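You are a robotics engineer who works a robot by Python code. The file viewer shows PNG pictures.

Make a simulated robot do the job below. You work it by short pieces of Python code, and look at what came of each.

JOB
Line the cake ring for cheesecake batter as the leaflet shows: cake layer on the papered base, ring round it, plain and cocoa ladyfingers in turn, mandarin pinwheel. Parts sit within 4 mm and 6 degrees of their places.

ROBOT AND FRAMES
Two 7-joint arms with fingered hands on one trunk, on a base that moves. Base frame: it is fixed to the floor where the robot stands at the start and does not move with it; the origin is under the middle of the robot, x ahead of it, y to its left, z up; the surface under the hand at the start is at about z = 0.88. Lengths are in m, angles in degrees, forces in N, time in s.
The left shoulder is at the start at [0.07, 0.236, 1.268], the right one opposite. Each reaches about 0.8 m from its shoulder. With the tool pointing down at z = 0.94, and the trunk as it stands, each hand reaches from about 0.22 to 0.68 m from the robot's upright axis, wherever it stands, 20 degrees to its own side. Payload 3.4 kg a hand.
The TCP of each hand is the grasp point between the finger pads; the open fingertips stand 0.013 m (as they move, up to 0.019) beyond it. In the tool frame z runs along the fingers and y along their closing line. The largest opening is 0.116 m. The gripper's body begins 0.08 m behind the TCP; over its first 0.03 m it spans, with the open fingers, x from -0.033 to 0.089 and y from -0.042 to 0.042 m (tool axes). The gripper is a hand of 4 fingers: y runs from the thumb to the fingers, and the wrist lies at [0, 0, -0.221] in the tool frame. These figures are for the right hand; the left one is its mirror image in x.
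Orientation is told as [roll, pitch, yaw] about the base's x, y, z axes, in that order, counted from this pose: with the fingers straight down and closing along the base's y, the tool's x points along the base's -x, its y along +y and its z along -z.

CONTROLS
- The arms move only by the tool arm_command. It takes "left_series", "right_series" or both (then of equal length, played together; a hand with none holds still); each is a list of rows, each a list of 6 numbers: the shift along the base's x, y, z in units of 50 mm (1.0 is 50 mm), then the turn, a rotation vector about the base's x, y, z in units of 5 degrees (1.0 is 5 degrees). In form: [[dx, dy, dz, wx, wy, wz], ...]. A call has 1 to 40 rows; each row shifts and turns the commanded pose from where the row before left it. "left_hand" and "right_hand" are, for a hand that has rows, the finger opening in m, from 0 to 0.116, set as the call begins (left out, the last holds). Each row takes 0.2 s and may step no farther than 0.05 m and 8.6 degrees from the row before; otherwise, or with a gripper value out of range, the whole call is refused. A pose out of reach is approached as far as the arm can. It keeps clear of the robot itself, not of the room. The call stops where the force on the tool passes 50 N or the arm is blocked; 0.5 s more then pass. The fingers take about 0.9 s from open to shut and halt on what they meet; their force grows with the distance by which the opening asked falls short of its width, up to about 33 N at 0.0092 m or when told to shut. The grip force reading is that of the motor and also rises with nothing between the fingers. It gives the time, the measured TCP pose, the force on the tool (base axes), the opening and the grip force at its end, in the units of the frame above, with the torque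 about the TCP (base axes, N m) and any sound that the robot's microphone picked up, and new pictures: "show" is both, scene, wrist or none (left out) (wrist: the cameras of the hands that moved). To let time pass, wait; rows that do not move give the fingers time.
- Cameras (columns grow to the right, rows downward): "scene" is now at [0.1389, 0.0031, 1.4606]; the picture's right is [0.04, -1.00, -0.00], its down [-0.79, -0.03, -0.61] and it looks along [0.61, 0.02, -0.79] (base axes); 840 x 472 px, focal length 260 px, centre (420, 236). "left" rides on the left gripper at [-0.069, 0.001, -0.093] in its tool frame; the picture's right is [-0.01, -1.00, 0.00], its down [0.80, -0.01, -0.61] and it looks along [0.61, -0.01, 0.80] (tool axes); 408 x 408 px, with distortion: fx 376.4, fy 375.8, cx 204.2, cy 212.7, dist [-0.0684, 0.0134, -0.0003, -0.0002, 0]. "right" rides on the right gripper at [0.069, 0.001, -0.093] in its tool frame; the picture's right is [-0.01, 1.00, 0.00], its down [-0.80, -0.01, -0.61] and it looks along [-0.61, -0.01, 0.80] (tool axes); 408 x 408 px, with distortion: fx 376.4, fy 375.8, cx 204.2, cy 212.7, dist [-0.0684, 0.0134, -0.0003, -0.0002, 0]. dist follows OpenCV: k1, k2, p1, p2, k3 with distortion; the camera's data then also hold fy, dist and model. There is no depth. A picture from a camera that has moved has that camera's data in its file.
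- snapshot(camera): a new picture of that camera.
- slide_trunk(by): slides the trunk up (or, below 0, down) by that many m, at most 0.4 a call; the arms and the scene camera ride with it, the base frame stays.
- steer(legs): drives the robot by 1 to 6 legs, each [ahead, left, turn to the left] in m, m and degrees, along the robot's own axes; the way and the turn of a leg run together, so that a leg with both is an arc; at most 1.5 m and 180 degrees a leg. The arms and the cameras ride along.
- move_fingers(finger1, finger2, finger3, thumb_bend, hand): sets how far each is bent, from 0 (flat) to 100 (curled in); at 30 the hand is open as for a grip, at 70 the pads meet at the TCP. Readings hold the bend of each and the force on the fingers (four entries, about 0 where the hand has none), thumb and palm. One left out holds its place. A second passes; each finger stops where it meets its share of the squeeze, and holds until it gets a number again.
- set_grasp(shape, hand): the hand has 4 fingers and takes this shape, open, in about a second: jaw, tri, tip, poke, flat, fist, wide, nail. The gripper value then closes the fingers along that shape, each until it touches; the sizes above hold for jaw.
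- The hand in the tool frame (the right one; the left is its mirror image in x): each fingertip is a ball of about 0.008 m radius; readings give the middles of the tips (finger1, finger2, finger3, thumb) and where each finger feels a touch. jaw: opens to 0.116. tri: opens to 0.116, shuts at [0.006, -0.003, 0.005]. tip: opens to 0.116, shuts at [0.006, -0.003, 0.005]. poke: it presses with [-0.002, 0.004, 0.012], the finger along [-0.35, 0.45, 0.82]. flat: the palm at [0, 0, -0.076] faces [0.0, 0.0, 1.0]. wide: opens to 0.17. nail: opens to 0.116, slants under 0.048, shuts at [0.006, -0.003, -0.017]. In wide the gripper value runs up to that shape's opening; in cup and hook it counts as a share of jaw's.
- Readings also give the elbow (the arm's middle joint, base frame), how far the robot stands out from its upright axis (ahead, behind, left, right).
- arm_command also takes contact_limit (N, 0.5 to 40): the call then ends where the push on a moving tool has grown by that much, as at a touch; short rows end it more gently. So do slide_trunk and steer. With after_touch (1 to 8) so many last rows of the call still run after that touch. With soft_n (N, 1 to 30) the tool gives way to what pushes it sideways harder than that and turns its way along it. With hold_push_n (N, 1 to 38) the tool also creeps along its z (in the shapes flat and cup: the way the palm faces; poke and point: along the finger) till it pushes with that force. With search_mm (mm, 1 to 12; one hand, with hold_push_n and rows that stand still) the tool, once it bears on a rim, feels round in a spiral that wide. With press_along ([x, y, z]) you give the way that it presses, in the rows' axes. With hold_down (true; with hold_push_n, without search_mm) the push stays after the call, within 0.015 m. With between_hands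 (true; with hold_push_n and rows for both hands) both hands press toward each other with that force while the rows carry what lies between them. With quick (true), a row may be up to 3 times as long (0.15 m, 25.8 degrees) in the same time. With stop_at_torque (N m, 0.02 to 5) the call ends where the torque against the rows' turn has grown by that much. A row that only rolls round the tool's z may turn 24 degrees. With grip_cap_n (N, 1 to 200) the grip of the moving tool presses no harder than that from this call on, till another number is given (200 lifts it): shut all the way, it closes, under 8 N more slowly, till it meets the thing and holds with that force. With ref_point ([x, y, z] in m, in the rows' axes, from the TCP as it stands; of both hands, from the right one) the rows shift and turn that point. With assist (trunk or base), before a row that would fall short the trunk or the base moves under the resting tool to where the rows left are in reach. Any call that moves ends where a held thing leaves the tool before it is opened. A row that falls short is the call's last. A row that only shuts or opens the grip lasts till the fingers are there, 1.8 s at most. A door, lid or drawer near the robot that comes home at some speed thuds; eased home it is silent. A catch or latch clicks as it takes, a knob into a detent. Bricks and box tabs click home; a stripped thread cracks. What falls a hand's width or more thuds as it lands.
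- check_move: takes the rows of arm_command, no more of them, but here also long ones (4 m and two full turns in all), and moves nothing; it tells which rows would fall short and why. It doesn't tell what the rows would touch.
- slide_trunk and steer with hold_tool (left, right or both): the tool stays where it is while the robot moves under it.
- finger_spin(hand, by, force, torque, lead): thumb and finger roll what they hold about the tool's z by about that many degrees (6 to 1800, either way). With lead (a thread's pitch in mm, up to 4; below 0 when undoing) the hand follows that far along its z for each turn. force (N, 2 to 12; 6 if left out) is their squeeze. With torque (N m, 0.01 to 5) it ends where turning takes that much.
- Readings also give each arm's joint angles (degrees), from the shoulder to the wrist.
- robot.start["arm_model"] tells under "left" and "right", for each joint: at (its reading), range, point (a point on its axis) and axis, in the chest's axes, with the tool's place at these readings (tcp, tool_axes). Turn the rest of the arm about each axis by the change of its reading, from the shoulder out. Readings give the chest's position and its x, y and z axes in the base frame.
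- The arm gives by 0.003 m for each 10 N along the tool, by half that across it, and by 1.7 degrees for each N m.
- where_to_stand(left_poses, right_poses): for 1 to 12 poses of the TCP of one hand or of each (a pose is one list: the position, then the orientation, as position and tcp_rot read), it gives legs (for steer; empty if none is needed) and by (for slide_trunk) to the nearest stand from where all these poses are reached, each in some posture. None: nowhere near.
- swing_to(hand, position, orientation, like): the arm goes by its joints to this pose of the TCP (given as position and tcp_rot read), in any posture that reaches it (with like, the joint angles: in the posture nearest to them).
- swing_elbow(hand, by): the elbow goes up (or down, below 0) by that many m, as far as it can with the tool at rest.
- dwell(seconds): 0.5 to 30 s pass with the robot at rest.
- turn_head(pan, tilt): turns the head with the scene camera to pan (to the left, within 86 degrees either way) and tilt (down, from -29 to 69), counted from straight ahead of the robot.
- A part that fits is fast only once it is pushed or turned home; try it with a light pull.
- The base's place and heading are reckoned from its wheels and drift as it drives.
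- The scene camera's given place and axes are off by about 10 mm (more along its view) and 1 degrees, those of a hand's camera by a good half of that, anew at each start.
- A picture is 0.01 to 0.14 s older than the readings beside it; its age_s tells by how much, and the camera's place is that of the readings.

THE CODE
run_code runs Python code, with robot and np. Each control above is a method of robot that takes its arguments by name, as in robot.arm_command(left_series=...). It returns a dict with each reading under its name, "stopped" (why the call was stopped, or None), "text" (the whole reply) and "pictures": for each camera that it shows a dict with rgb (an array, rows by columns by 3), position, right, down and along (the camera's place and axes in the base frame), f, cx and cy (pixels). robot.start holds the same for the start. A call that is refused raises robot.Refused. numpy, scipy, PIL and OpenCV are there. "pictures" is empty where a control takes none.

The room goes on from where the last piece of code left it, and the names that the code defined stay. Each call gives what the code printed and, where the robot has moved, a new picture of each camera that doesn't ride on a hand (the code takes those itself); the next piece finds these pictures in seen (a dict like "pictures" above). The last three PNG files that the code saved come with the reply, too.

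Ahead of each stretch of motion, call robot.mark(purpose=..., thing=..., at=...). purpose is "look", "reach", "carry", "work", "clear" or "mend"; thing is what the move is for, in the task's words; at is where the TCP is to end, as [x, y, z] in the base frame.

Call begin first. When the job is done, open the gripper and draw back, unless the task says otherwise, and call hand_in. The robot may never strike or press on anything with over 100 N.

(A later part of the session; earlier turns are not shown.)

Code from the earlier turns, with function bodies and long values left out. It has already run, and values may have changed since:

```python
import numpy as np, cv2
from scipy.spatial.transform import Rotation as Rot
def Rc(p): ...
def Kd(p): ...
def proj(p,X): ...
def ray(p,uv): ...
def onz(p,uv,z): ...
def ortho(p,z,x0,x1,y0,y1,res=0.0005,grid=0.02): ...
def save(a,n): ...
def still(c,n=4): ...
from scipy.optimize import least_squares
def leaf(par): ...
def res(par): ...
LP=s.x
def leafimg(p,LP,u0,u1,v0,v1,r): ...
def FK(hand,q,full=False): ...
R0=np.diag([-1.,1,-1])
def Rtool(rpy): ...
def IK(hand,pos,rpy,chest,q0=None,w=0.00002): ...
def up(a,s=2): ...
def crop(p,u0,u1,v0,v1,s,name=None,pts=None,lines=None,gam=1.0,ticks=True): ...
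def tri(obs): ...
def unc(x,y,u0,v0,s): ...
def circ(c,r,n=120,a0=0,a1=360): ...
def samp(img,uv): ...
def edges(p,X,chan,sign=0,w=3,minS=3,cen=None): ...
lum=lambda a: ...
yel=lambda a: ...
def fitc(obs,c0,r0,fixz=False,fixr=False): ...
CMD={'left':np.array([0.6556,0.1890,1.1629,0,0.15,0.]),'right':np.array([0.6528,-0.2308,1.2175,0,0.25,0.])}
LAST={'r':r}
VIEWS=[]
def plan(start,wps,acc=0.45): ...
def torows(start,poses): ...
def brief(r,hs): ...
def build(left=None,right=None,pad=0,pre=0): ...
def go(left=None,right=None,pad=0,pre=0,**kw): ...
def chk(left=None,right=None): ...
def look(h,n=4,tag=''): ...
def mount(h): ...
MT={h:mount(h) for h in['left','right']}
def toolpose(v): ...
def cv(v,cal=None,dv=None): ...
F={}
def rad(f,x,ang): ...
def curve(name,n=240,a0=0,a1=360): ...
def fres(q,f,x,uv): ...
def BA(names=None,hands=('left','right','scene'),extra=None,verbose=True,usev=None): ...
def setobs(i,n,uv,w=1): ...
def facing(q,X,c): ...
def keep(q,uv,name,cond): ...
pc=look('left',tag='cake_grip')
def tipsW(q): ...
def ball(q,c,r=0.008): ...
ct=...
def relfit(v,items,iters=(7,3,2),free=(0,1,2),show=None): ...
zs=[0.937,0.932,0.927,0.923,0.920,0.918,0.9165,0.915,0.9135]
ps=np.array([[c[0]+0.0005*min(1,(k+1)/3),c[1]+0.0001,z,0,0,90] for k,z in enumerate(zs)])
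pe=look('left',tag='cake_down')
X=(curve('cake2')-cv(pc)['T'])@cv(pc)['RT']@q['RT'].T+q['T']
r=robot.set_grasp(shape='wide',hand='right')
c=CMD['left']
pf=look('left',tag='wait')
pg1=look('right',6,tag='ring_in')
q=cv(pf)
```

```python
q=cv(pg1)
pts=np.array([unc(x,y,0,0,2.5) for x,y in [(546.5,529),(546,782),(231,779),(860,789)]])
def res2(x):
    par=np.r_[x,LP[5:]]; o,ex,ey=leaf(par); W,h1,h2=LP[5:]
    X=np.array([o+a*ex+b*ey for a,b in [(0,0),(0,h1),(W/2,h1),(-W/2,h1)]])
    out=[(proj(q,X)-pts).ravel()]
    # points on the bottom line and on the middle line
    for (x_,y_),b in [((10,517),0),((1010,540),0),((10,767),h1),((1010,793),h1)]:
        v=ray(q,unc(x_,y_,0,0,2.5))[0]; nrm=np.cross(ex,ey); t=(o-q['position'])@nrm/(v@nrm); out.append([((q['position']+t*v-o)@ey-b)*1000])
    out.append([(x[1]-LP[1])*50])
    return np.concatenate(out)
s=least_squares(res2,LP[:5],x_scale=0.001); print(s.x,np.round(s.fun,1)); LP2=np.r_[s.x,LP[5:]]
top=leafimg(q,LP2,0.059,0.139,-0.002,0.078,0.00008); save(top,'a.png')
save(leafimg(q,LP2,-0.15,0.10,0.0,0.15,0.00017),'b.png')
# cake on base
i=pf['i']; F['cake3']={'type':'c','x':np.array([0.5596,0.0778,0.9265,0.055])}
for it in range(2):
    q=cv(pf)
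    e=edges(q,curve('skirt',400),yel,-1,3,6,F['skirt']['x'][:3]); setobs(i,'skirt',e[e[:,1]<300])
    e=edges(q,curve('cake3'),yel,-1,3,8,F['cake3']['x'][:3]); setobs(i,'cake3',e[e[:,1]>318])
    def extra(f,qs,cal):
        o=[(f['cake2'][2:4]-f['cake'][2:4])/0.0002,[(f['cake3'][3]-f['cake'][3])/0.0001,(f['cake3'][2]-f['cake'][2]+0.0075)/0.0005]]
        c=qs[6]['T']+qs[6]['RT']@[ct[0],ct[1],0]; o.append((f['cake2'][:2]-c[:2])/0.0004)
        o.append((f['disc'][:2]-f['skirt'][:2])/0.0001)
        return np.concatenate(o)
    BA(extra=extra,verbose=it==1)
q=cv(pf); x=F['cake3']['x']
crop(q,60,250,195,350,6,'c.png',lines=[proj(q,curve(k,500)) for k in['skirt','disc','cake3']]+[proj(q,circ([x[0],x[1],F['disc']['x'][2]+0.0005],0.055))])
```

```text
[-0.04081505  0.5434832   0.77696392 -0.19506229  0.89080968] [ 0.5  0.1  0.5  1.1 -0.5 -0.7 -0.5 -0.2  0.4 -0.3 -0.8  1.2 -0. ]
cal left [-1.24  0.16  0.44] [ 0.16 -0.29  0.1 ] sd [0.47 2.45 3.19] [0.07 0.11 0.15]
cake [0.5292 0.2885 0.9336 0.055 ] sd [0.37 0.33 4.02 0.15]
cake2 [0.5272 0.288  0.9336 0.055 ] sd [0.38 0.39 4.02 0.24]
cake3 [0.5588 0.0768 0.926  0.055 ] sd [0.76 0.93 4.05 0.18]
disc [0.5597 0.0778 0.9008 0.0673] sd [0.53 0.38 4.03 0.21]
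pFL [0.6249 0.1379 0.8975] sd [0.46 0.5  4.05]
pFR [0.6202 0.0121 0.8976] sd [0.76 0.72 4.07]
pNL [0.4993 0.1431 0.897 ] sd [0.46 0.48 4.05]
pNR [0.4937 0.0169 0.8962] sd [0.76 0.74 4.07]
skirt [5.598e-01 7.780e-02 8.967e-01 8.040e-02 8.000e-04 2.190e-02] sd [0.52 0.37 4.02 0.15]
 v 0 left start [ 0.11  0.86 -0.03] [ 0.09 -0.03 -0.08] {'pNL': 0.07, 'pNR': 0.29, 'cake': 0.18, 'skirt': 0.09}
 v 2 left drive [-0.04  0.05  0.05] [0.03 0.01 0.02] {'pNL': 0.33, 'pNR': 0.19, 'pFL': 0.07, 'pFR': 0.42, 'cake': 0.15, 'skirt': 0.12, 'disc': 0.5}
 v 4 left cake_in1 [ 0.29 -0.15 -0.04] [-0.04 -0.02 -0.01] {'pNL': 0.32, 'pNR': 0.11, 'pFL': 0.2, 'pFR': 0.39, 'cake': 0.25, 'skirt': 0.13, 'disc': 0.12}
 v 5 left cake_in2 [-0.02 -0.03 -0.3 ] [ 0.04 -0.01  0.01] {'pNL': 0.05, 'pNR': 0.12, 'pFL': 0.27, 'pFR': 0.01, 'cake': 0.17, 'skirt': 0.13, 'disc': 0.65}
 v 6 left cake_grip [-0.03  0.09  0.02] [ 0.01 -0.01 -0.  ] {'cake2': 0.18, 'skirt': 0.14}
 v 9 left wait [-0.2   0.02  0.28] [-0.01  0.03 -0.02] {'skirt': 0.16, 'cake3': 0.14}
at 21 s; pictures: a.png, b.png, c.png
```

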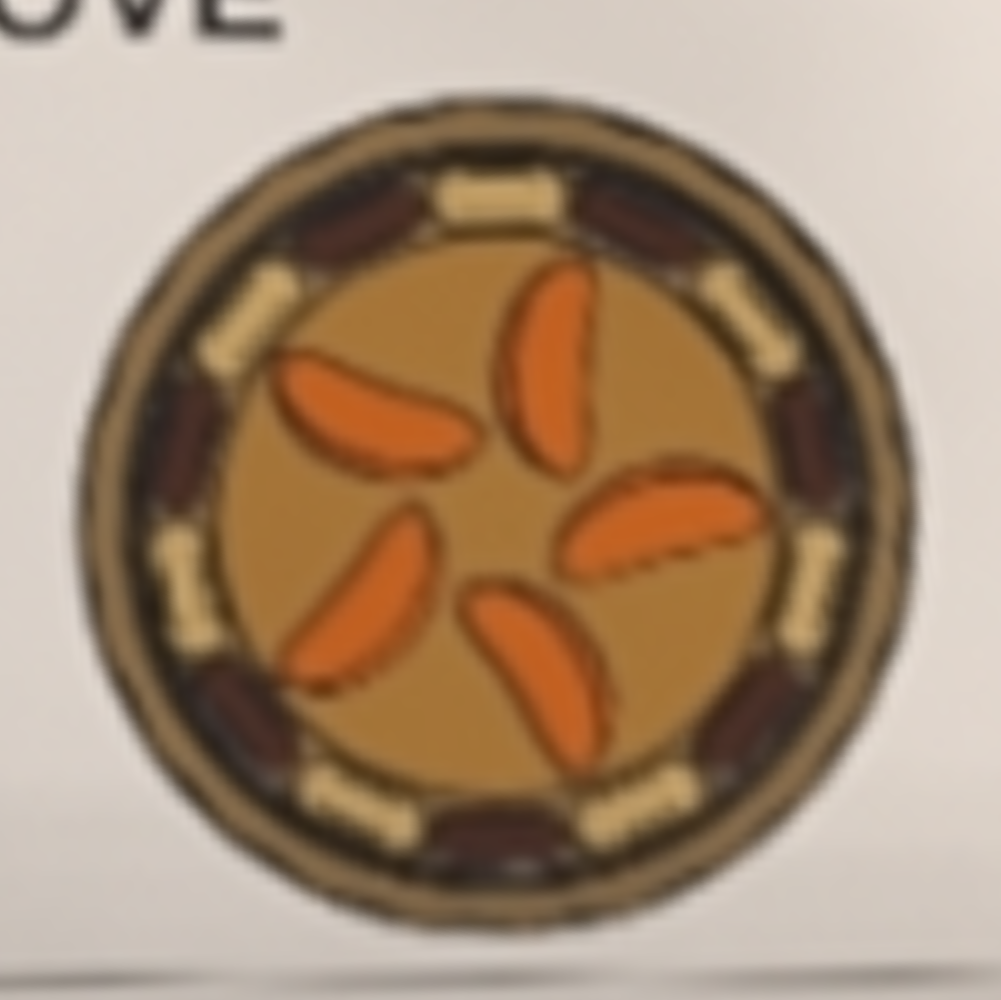

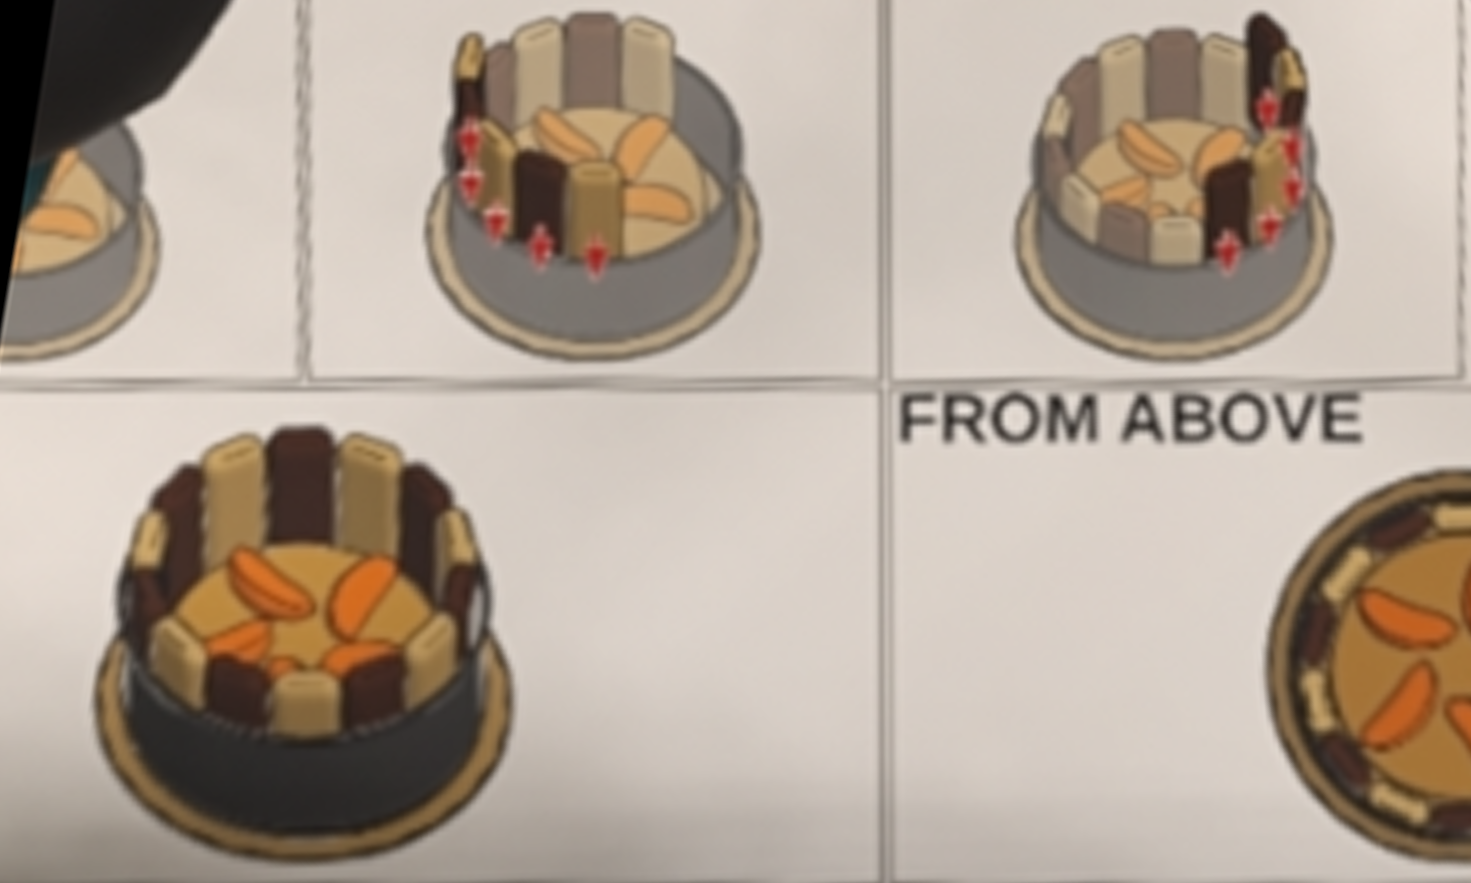

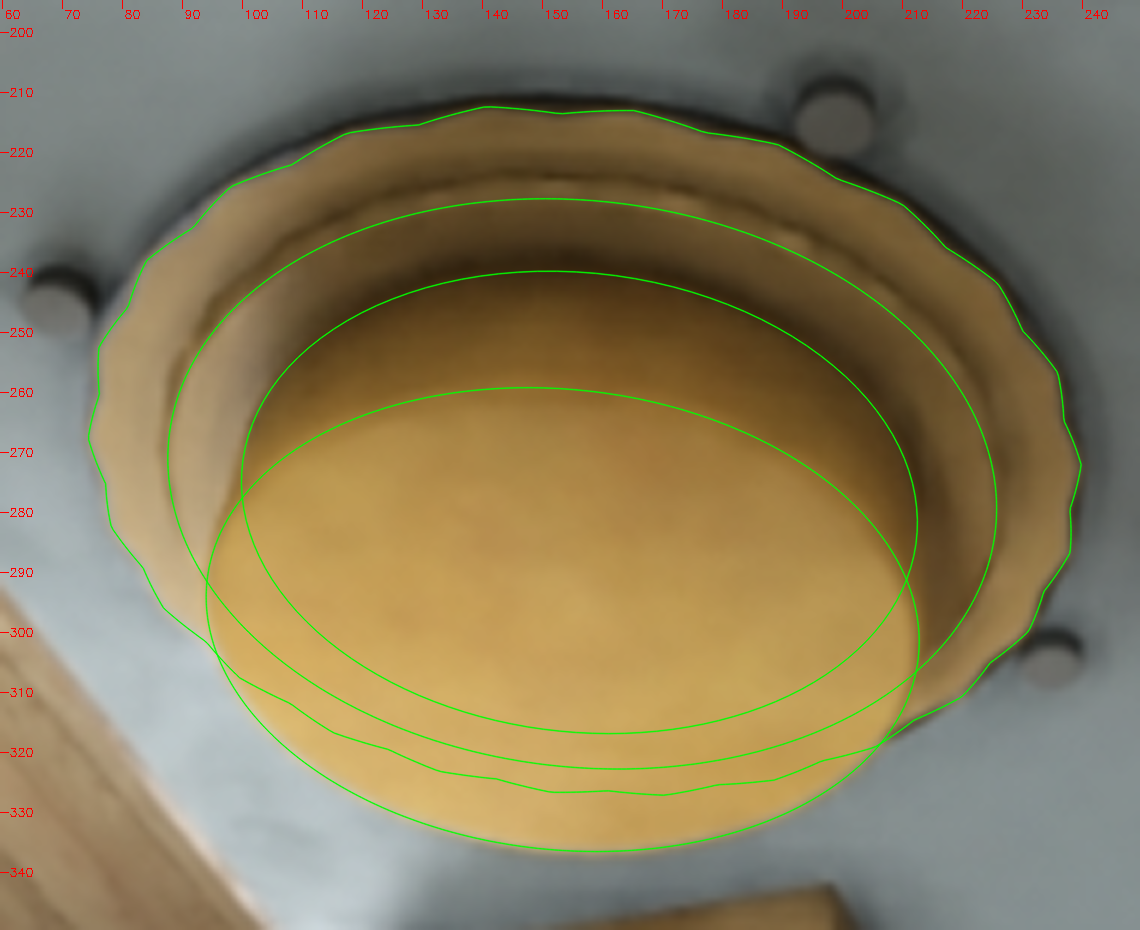

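```python
def corner(v,uv,w=3):
    g=lum(v['rgb'].astype(np.float32)).astype(np.float32)
    return cv2.cornerSubPix(g,np.array([[uv]],np.float32),(w,w),(-1,-1),(3,40,0.001))[0,0].astype(float)
cp={'padNL':{9:(654,888,2.5),1:(646,206,2),10:(960,7,2.5)},'padFL':{9:(923,841,2.5),3:(799,258,2.5)},'padFR':{1:(286,379,2),3:(327,243,2.5),10:(172,424,2.5)},'matFR':{1:(246,387,2),3:(267,260,2.5),10:(92,444,2.5)}}
for n,d in cp.items():
    o={}
    for i,(x,y,s_) in d.items():
        u0=unc(x,y,0,0,s_); u=corner(VIEWS[i],u0); o[i]=u if np.linalg.norm(u-u0)<2 else u0
    F[n]={'type':'pt','x':tri([(cv(VIEWS[i]),uv) for i,uv in o.items()])[0]}; print(n,F[n]['x'])
    for i,uv in o.items(): setobs(i,n,uv,0.6)
mp=lambda L,s_:np.array([unc(x,y,0,0,s_) for x,y in L])
o_top=[(cv(VIEWS[10]),mp([(402,4),(335,120),(313,230),(340,360),(430,470),(620,527),(800,482),(930,350),(979,190),(955,60)],2.5)),(cv(VIEWS[3]),mp([(476,5),(461,90),(500,205),(580,270),(660,286),(760,255),(835,170),(862,60)],2.5)),(cv(VIEWS[1]),mp([(379,310),(410,388),(500,426),(600,388),(642,300),(610,235)],2))]
o_bot=[(cv(VIEWS[10]),mp([(372,90),(366,170),(400,280),(480,368),(600,402),(730,372),(830,275),(873,130)],2.5)),(cv(VIEWS[3]),mp([(478,70),(500,155),(560,212),(635,227),(730,195),(795,110),(808,30)],2.5)),(cv(VIEWS[1]),mp([(400,300),(435,348),(500,368),(570,345),(605,290)],2))]
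t,e=fitc(o_top,[0.657,-0.177,0.955],0.071); print(t,e); b,e=fitc(o_bot,[0.657,-0.177,0.895],0.069); print(b,e)
F['rtop']={'type':'c','x':t}; F['rbot']={'type':'c','x':b}
for it in range(2):
  for i in [1,3,10]:
    q=cv(VIEWS[i])
    e=edges(q,curve('rtop'),lum,1,2,8,F['rtop']['x'][:3]); setobs(i,'rtop',keep(q,e,'rtop',lambda f:f<-0.02))
    e=edges(q,curve('rbot'),lum,-1,2,5,F['rbot']['x'][:3]); setobs(i,'rbot',keep(q,e,'rbot',lambda f:f<-0.02))
  def extra0(f,qs,cal):
        o=[(f['cake2'][2:4]-f['cake'][2:4])/0.0002,[(f['cake3'][3]-f['cake'][3])/0.0001,(f['cake3'][2]-f['cake'][2]+0.0075)/0.0005]]
        c=qs[6]['T']+qs[6]['RT']@[ct[0],ct[1],0]; o.append((f['cake2'][:2]-c[:2])/0.0004)
        o.append((f['disc'][:2]-f['skirt'][:2])/0.0001); o.append((f['rtop'][:2]-f['rbot'][:2])/0.0002)
        o.append([(f[k][2]-f['padNL'][2])/0.0003 for k in['padFL','padFR']])
        return np.concatenate(o)
  BA(extra=extra0,verbose=it==1)
q=cv(pg1); crop(q,100,408,0,230,4,'a.png',lines=[proj(q,curve(k)) for k in['rtop','rbot']],gam=0.7)
q=cv(VIEWS[1]); crop(q,170,340,70,225,7,'b.png',lines=[proj(q,curve(k)) for k in['rtop','rbot']],gam=0.7)
```

```text
padNL [ 0.616551   -0.09485455  0.89113166]
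padFL [ 0.74660651 -0.09962225  0.89195304]
padFR [ 0.73487292 -0.31567137  0.88718268]
matFR [ 0.74162419 -0.34484437  0.88724336]
[ 0.66071352 -0.17629697  0.94637337  0.07272385] 1.5708466058956905
[ 0.66126493 -0.17642263  0.88526526  0.06923092] 2.2080082186424344
cal left [-1.23 -2.18  3.59] [ 0.16 -0.3   0.1 ] sd [0.47 1.88 2.42] [0.07 0.1  0.14]
cal right [ 0.86  3.97 -1.75] [-0.61 -0.04 -0.03] sd [3.05 2.22 2.63] [0.16 0.27 0.34]
cake [0.5292 0.2885 0.9297 0.055 ] sd [0.37 0.33 3.06 0.15]
cake2 [0.5272 0.2879 0.9297 0.055 ] sd [0.38 0.39 3.06 0.24]
cake3 [0.5588 0.0769 0.9221 0.055 ] sd [0.75 0.93 3.1  0.18]
disc [0.5597 0.0778 0.8969 0.0673] sd [0.51 0.38 3.06 0.21]
matFR [ 0.7493 -0.3462  0.8903] sd [2.52 3.43 3.77]
pFL [0.6249 0.1379 0.8936] sd [0.45 0.5  3.09]
pFR [0.6202 0.0121 0.8937] sd [0.73 0.72 3.1 ]
pNL [0.4993 0.1431 0.8931] sd [0.45 0.48 3.1 ]
pNR [0.4937 0.0169 0.8923] sd [0.74 0.74 3.11]
padFL [ 0.7505 -0.0977  0.8908] sd [1.15 2.94 3.19]
padFR [ 0.7423 -0.3164  0.8908] sd [2.09 3.44 3.19]
padNL [ 0.622  -0.0926  0.8908] sd [1.12 2.79 3.18]
rbot [ 0.6656 -0.1768  0.8938  0.0683] sd [1.33 2.99 3.24 0.33]
rtop [ 0.6658 -0.1764  0.9521  0.0729] sd [1.32 2.98 3.13 0.28]
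skirt [5.598e-01 7.780e-02 8.928e-01 8.040e-02 8.000e-04 2.190e-02] sd [0.51 0.37 3.05 0.15]
 v 0 left start [ 0.12  0.85 -0.05] [ 0.09 -0.03 -0.08] {'pNL': 0.07, 'pNR': 0.29, 'cake': 0.18, 'skirt': 0.09}
 v 1 right start [ 0.26 -1.17 -0.67] [ 0.02 -0.1  -0.26] {'padNL': 0.08, 'padFR': 0.22, 'matFR': 0.23, 'rtop': 0.39, 'rbot': 0.66}
 v 2 left drive [-0.05  0.04  0.04] [0.03 0.01 0.02] {'pNL': 0.33, 'pNR': 0.19, 'pFL': 0.07, 'pFR': 0.42, 'cake': 0.15, 'skirt': 0.12, 'disc': 0.5}
 v 3 right drive [-0.22 -0.16  0.01] [-0.04  0.02  0.  ] {'padFL': 0.17, 'padFR': 0.17, 'matFR': 0.11, 'rtop': 0.26, 'rbot': 0.4}
 v 4 left cake_in1 [ 0.28 -0.15 -0.05] [-0.04 -0.02 -0.01] {'pNL': 0.32, 'pNR': 0.11, 'pFL': 0.2, 'pFR': 0.39, 'cake': 0.25, 'skirt': 0.13, 'disc': 0.12}
 v 5 left cake_in2 [-0.02 -0.02 -0.3 ] [ 0.04 -0.01  0.01] {'pNL': 0.06, 'pNR': 0.12, 'pFL': 0.27, 'pFR': 0.01, 'cake': 0.17, 'skirt': 0.14, 'disc': 0.65}
 v 6 left cake_grip [-0.03  0.1   0.03] [ 0.01 -0.02 -0.  ] {'cake2': 0.18, 'skirt': 0.14}
 v 9 left wait [-0.2   0.01  0.26] [-0.01  0.03 -0.02] {'skirt': 0.16, 'cake3': 0.14, 'padNL': 0.15, 'padFL': 0.18}
 v 10 right ring_in [0.22 0.18 0.03] [ 0.04 -0.02  0.  ] {'padNL': 0.08, 'padFR': 0.14, 'matFR': 0.2, 'rtop': 0.34, 'rbot': 0.31}
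at 21 s; pictures: a.png, b.png
```

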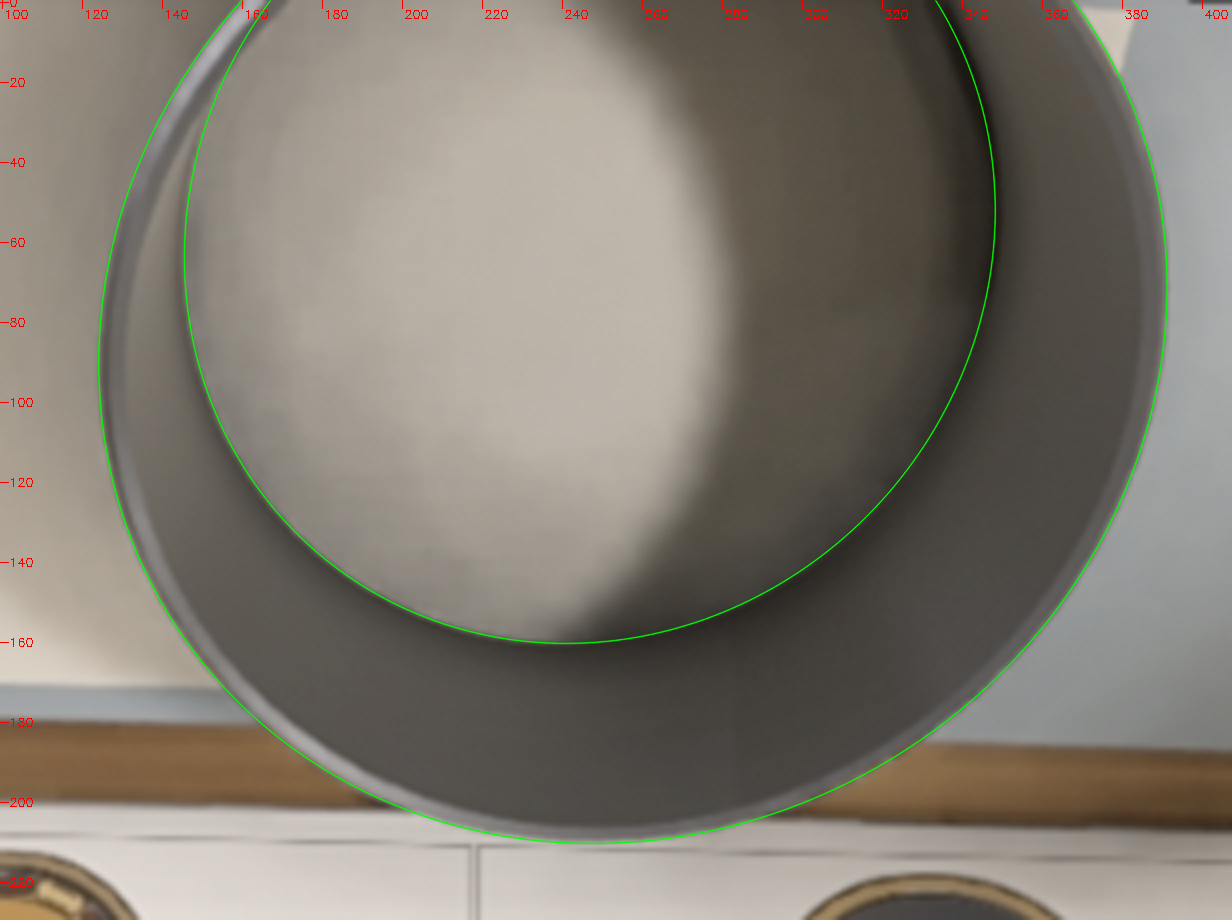

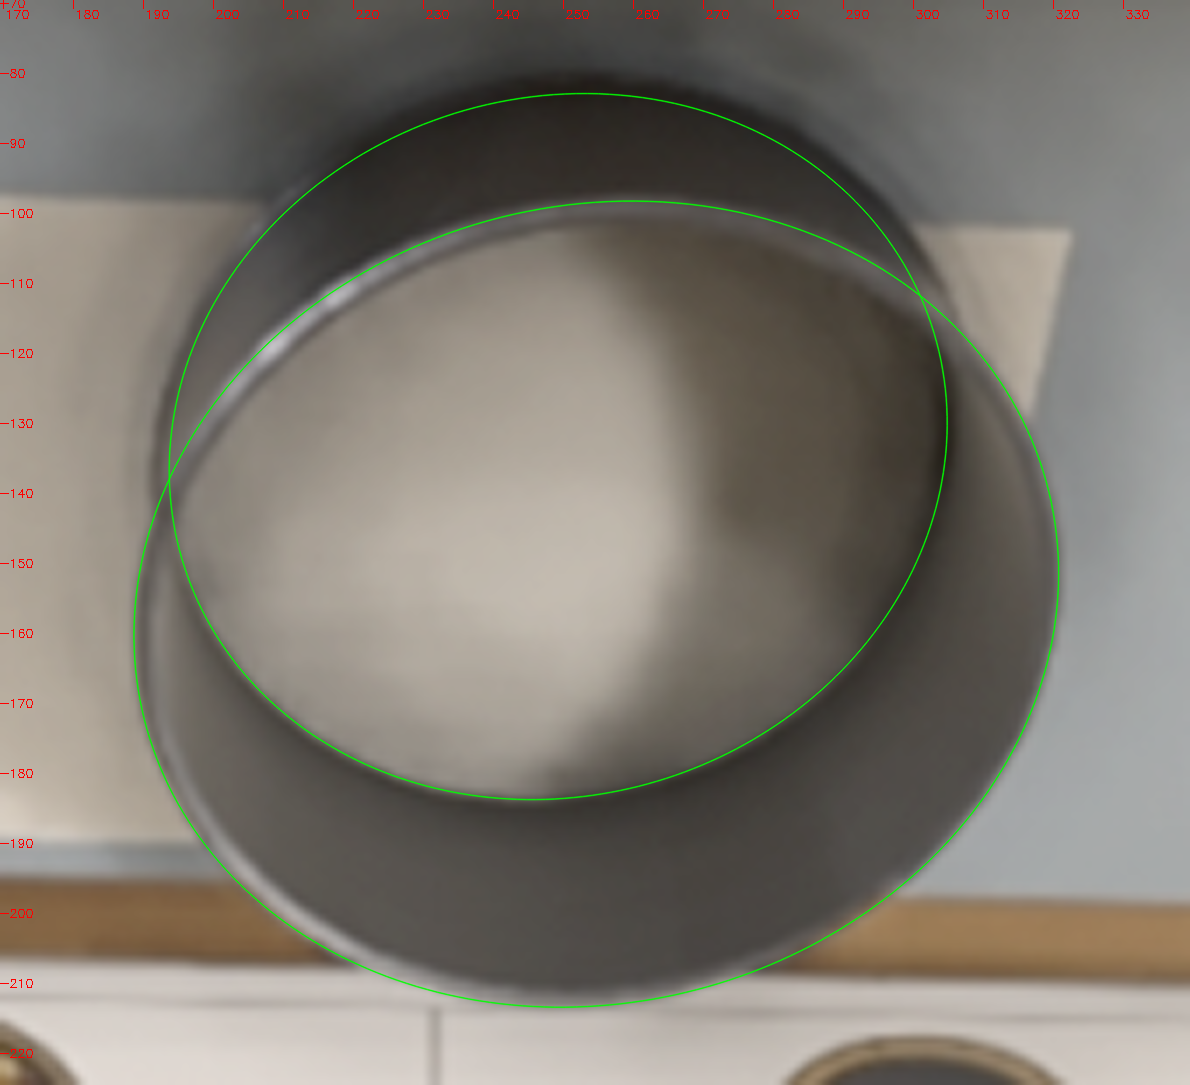

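```python
ps1=look('scene',6,tag='s1')
def planeimg(q,o,ex,ey,u0,u1,v0,v1,r,grid=0.01):
    us=np.arange(u0,u1,r); vs=np.arange(v0,v1,r)
    X=o+us[None,:,None]*ex+vs[:,None,None]*ey
    uv=proj(q,X).astype(np.float32); a=cv2.remap(q['rgb'],uv[...,0],uv[...,1],cv2.INTER_CUBIC)
    if grid:
        b=a.copy()
        for u in np.arange(np.ceil(u0/grid)*grid,u1,grid):
            c=int(round((u-u0)/r)); cv2.line(b,(c,0),(c,a.shape[0]),(0,255,255),1); [cv2.putText(z,'%d'%round(u*1000),(c+1,12),0,0.4,(255,0,0),1) for z in(a,b)]
        for v in np.arange(np.ceil(v0/grid)*grid,v1,grid):
            c=int(round((v-v0)/r)); cv2.line(b,(0,c),(a.shape[1],c),(0,255,255),1); [cv2.putText(z,'%d'%round(v*1000),(0,c-2),0,0.4,(255,0,0),1) for z in(a,b)]
        a=cv2.addWeighted(a,0.75,b,0.25,0)
    return a
q=cv(pg1); print(pg1['tips'])
save(planeimg(cv(ps1),q['T']+q['RT']@[0.019,0,0],-q['RT'][:,1],q['RT'][:,2],-0.13,0.13,-0.15,0.04,0.0002),'a.png')
```

```text
[[ 0.0187  0.0923 -0.0126]
 [-0.0186  0.0933 -0.0118]
 [-0.0191 -0.0927 -0.0122]
 [ 0.0186 -0.0941 -0.0123]]
at 21 s; pictures: a.png
```

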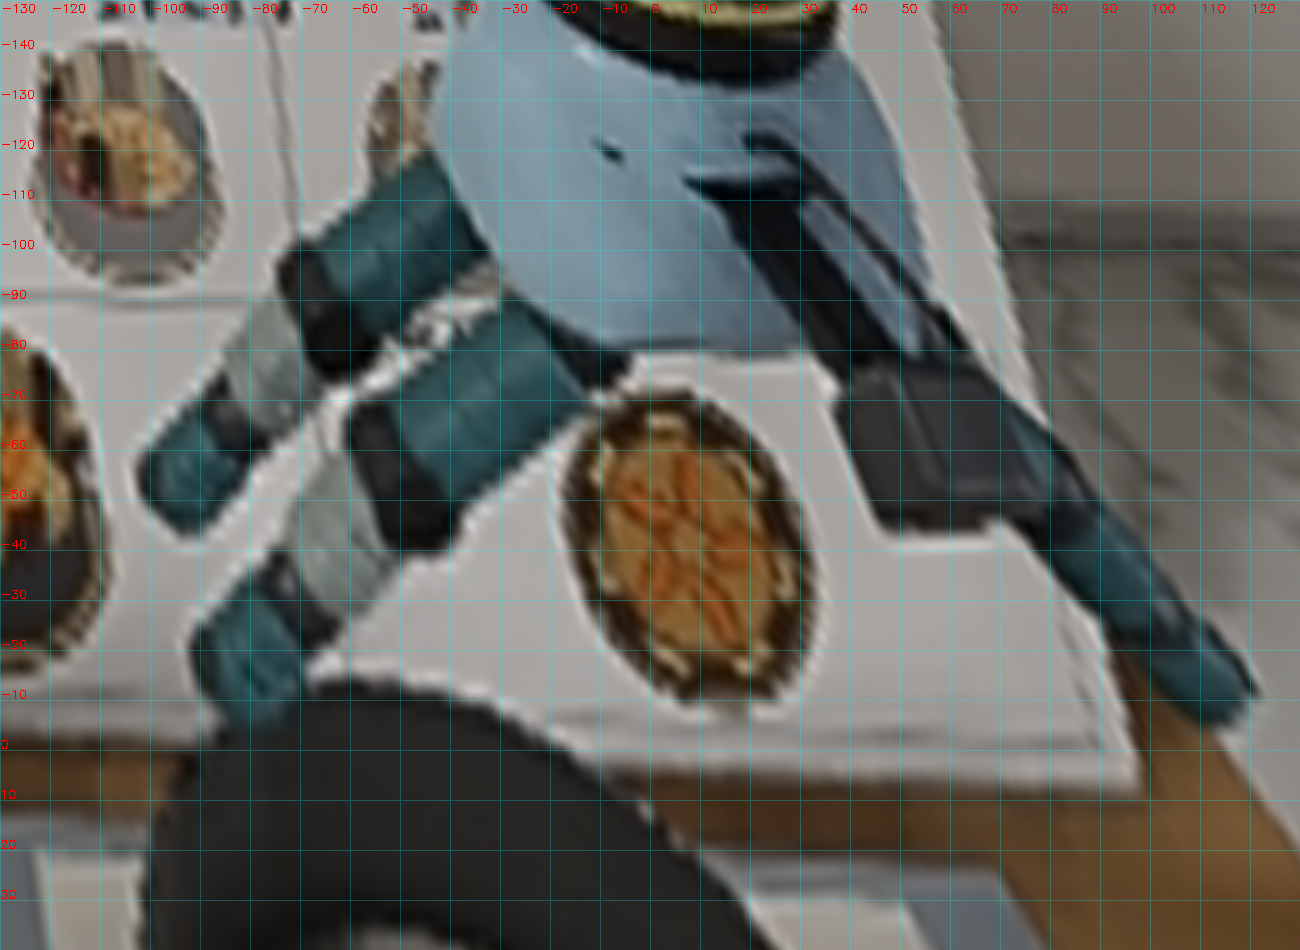

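```python
def sync(h,v,k=1.0):
    q=cv(v); m=np.r_[q['T'],Rot.from_matrix(q['RT']@R0).as_euler('xyz',degrees=True)]; m[5]+=360*np.round((CMD[h][5]-m[5])/360)
    d=m-CMD[h]; CMD[h]=CMD[h]+k*d; print('sync',h,np.round(d[:3]*1000,1),np.round(d[3:],2))
sync('right',pg1); sync('left',pf)
robot.mark(purpose="reach",thing="cake ring",at=[0.6657,-0.1765,0.942])
go(right=[([0.6657,-0.1765,0.985,0,0,0],0.035,0.02),([0.6657,-0.1765,0.942,0,0,0],0.02)])
ph=look('right',tag='ring_pre'); q=cv(ph)
crop(q,0,408,0,408,2.5,'a.png',lines=[proj(q,curve(k)) for k in['rtop','rbot']]+[ball(q,c) for c in tipsW(q)],gam=0.8)
```

```text
sync right [-1.6 -1.2  0.1] [-0.02  0.2  -0.13]
sync left [-0.2  1.   0.4] [0.1  0.03 0.19]
rows 6 t 22.5 stopped None
  right [0.6638, -0.1764, 0.9426] [0.1, -0.3, 0.0] cmd [0.6657, -0.1765, 0.942, 0.0, 0.0, 0.0] F [0.5, -0.3, 0.1] gap 0.1675 grip 0.1 q [79.9, 35.7, -94.0, 81.3, -97.1, 78.7, 136.7]
   ["right joints allow a turn about the tool's z of: [30.0, -300.0]"]
at 22 s; pictures: scene, a.png
```

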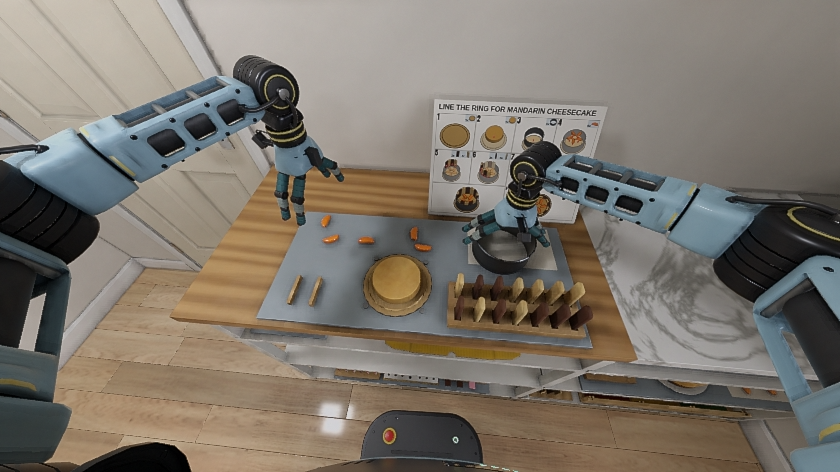

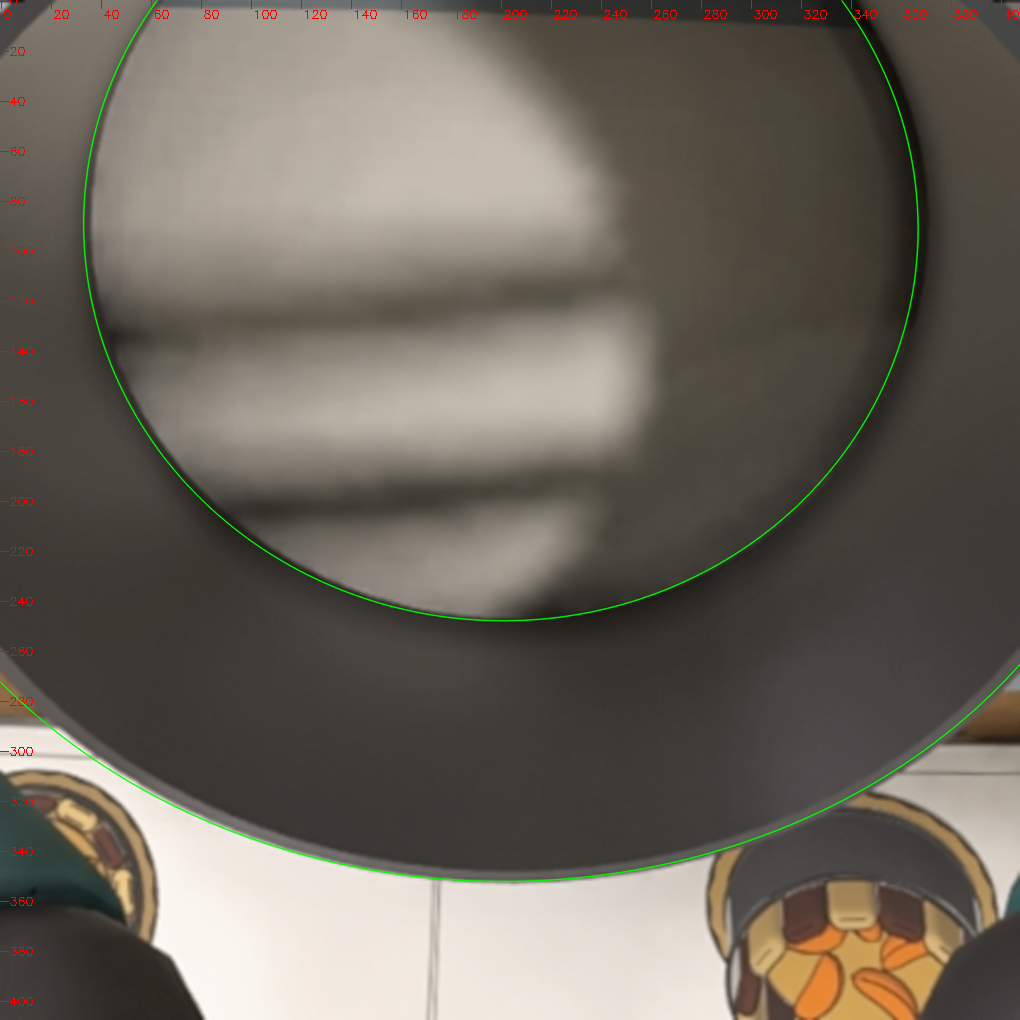

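```python
c=CMD['right'].copy(); c[0]+=0.0012; c[1]+=0.0005; c[4]+=0.2
r=go(right=np.array([c,c,c,c]),right_hand=0.0,grip_cap_n=10)
for k in['fingertips','touch','finger forces','bend','mean force']: print(k,r.get('right_'+k))
pi_=look('right',tag='ring_grip'); q=cv(pi_)
crop(q,0,408,0,408,2.5,'a.png',lines=[proj(q,curve(k)) for k in['rtop','rbot']]+[ball(q,c) for c in tipsW(q)],gam=0.8)
crop(look('scene'),440,570,170,290,8,'b.png')
```

```text
rows 4 t 23.9 stopped None
  right [0.6652, -0.1753, 0.9432] [-0.1, -0.4, 0.0] cmd [0.6669, -0.176, 0.942, 0.0, 0.2, 0.0] F [0.3, 0.0, 3.7] gap 0.1441 grip 9.7 q [80.0, 35.5, -93.9, 81.0, -97.0, 78.8, 136.5]
   ["right joints allow a turn about the tool's z of: [30.0, -300.0]"]
fingertips [[0.0186, 0.0766, -0.0026], [-0.0186, 0.0773, -0.0032], [-0.0197, -0.0797, -0.0048], [0.019, -0.08, -0.0051]]
touch [[0.0171, 0.0692, -0.0084], [-0.0174, 0.0696, -0.0087], [-0.0172, -0.0724, -0.0092], [0.0183, -0.0729, -0.0093]]
finger forces [7.9, 7.0, 7.6, 0.0, 6.7, 0.0]
bend [19.0, 18.0, 15.0, 31.0]
mean force [0.24, 0.22, 1.26]
at 24 s; pictures: scene, a.png, b.png
```

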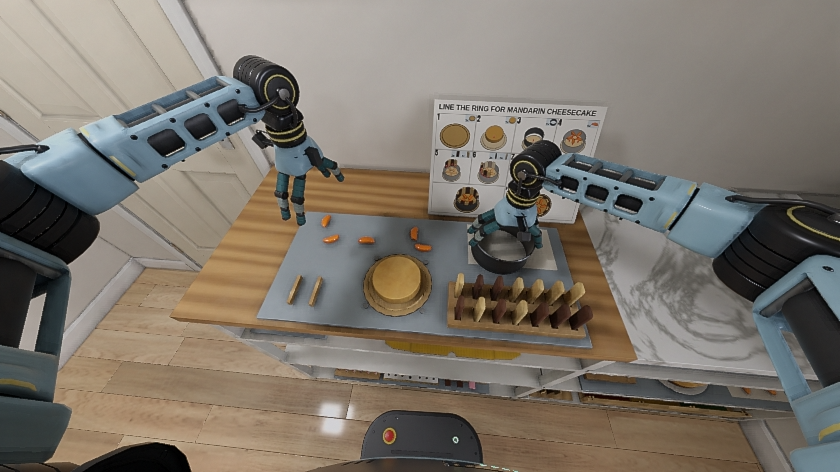

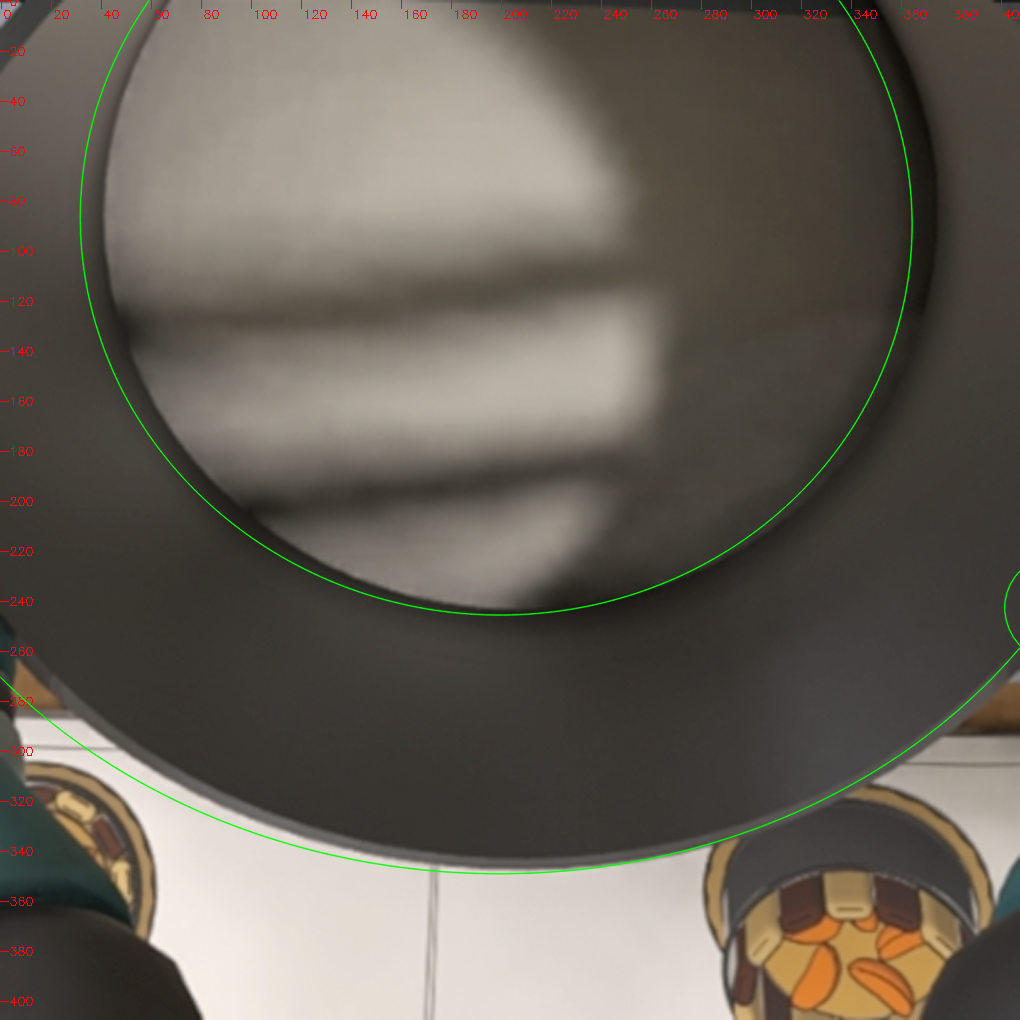

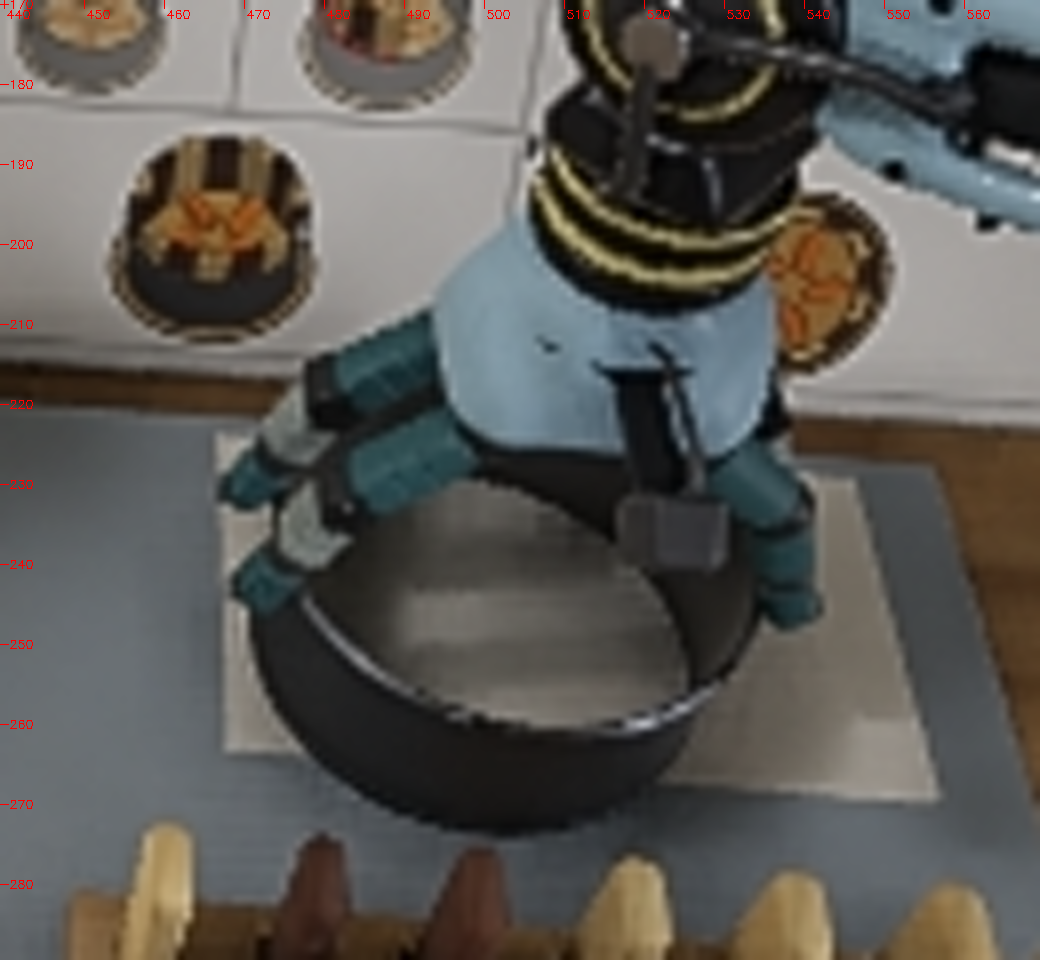

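```python
robot.mark(purpose="carry",thing="cake ring",at=[0.560,0.078,0.944])
c=CMD['right'].copy(); c[2]+=0.022
r=go(right=[(c,0.008)])
for k in['fingertips','touch','finger forces','bend']: print(k,r.get('right_'+k))
pj=look('right',tag='ring_lift'); q=cv(pj)
crop(q,0,408,0,408,2.5,'a.png',gam=0.8)
```

```text
rows 3 t 25.1 stopped None
  right [0.6647, -0.1763, 0.9659] [0.1, -0.2, -0.1] cmd [0.6669, -0.176, 0.964, 0.0, 0.2, 0.0] F [0.4, -0.1, -1.8] gap 0.1445 grip 9.6 q [83.5, 36.3, -94.9, 82.7, -94.5, 80.3, 137.1]
   ["right joints allow a turn about the tool's z of: [30.0, -300.0]"]
fingertips [[0.0191, 0.0759, -0.0016], [-0.0195, 0.0775, -0.0022], [-0.0197, -0.0797, -0.0048], [0.019, -0.08, -0.0051]]
touch [[0.017, 0.0674, -0.008], [-0.0186, 0.0694, -0.008], [-0.017, -0.0737, -0.0081], [0.018, -0.0718, -0.0085]]
finger forces [8.1, 7.8, 8.4, 0.0, 7.3, 0.0]
bend [19.0, 18.0, 15.0, 32.0]
at 25 s; pictures: scene, a.png
```

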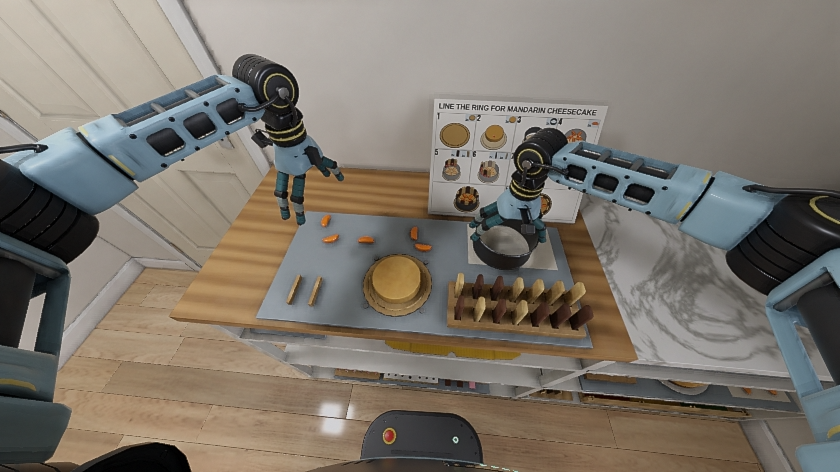

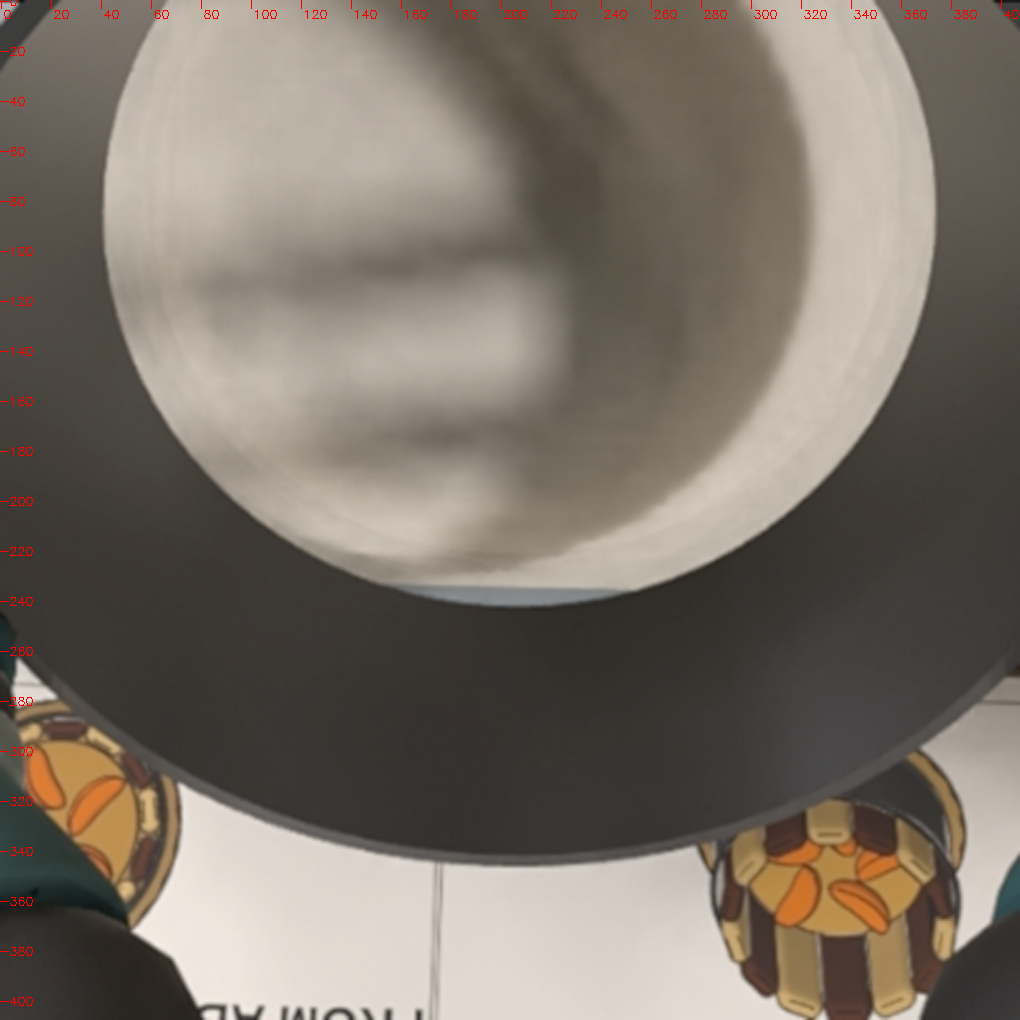

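```python
r=go(right=[([0.665,-0.16,1.0,0,0,8],0.025,0.02),([0.652,0.015,1.003,0,0,62],0.036,0.06),([0.561,0.078,0.995,0,0,90],0.03,0.012),([0.561,0.078,0.981,0,0,90],0.012)])
for k in['fingertips','touch','finger forces']: print(k,r.get('right_'+k))
pk=look('right',tag='ring_over'); q=cv(pk); pl=look('left',tag='ring_over'); ql=cv(pl)
crop(q,0,408,0,408,2.5,'a.png',lines=[proj(q,curve(k)) for k in['skirt','disc','cake3']],gam=0.8)
crop(ql,50,270,190,408,5,'b.png',lines=[proj(ql,curve(k)) for k in['skirt']],gam=0.8)
```

```text
rows 14 t 29.1 stopped None
  right [0.559, 0.0786, 0.9816] [0.5, -0.2, 90.2] cmd [0.561, 0.078, 0.981, 0.0, 0.0, 90.0] F [0.1, 0.2, -1.7] gap 0.1445 grip 9.4 q [84.4, 1.3, -95.1, 79.9, -94.3, 83.7, 78.9]
   ["right joints allow a turn about the tool's z of: [90.0, -250.0]"]
fingertips [[0.0191, 0.0759, -0.0016], [-0.0189, 0.0776, -0.002], [-0.0191, -0.0804, -0.0039], [0.019, -0.08, -0.0051]]
touch [[0.0171, 0.0681, -0.008], [-0.0167, 0.0692, -0.0076], [-0.0166, -0.0731, -0.0071], [0.0175, -0.0724, -0.0075]]
finger forces [9.3, 7.2, 8.8, 0.0, 7.1, 0.1]
at 29 s; pictures: scene, a.png, b.png
```

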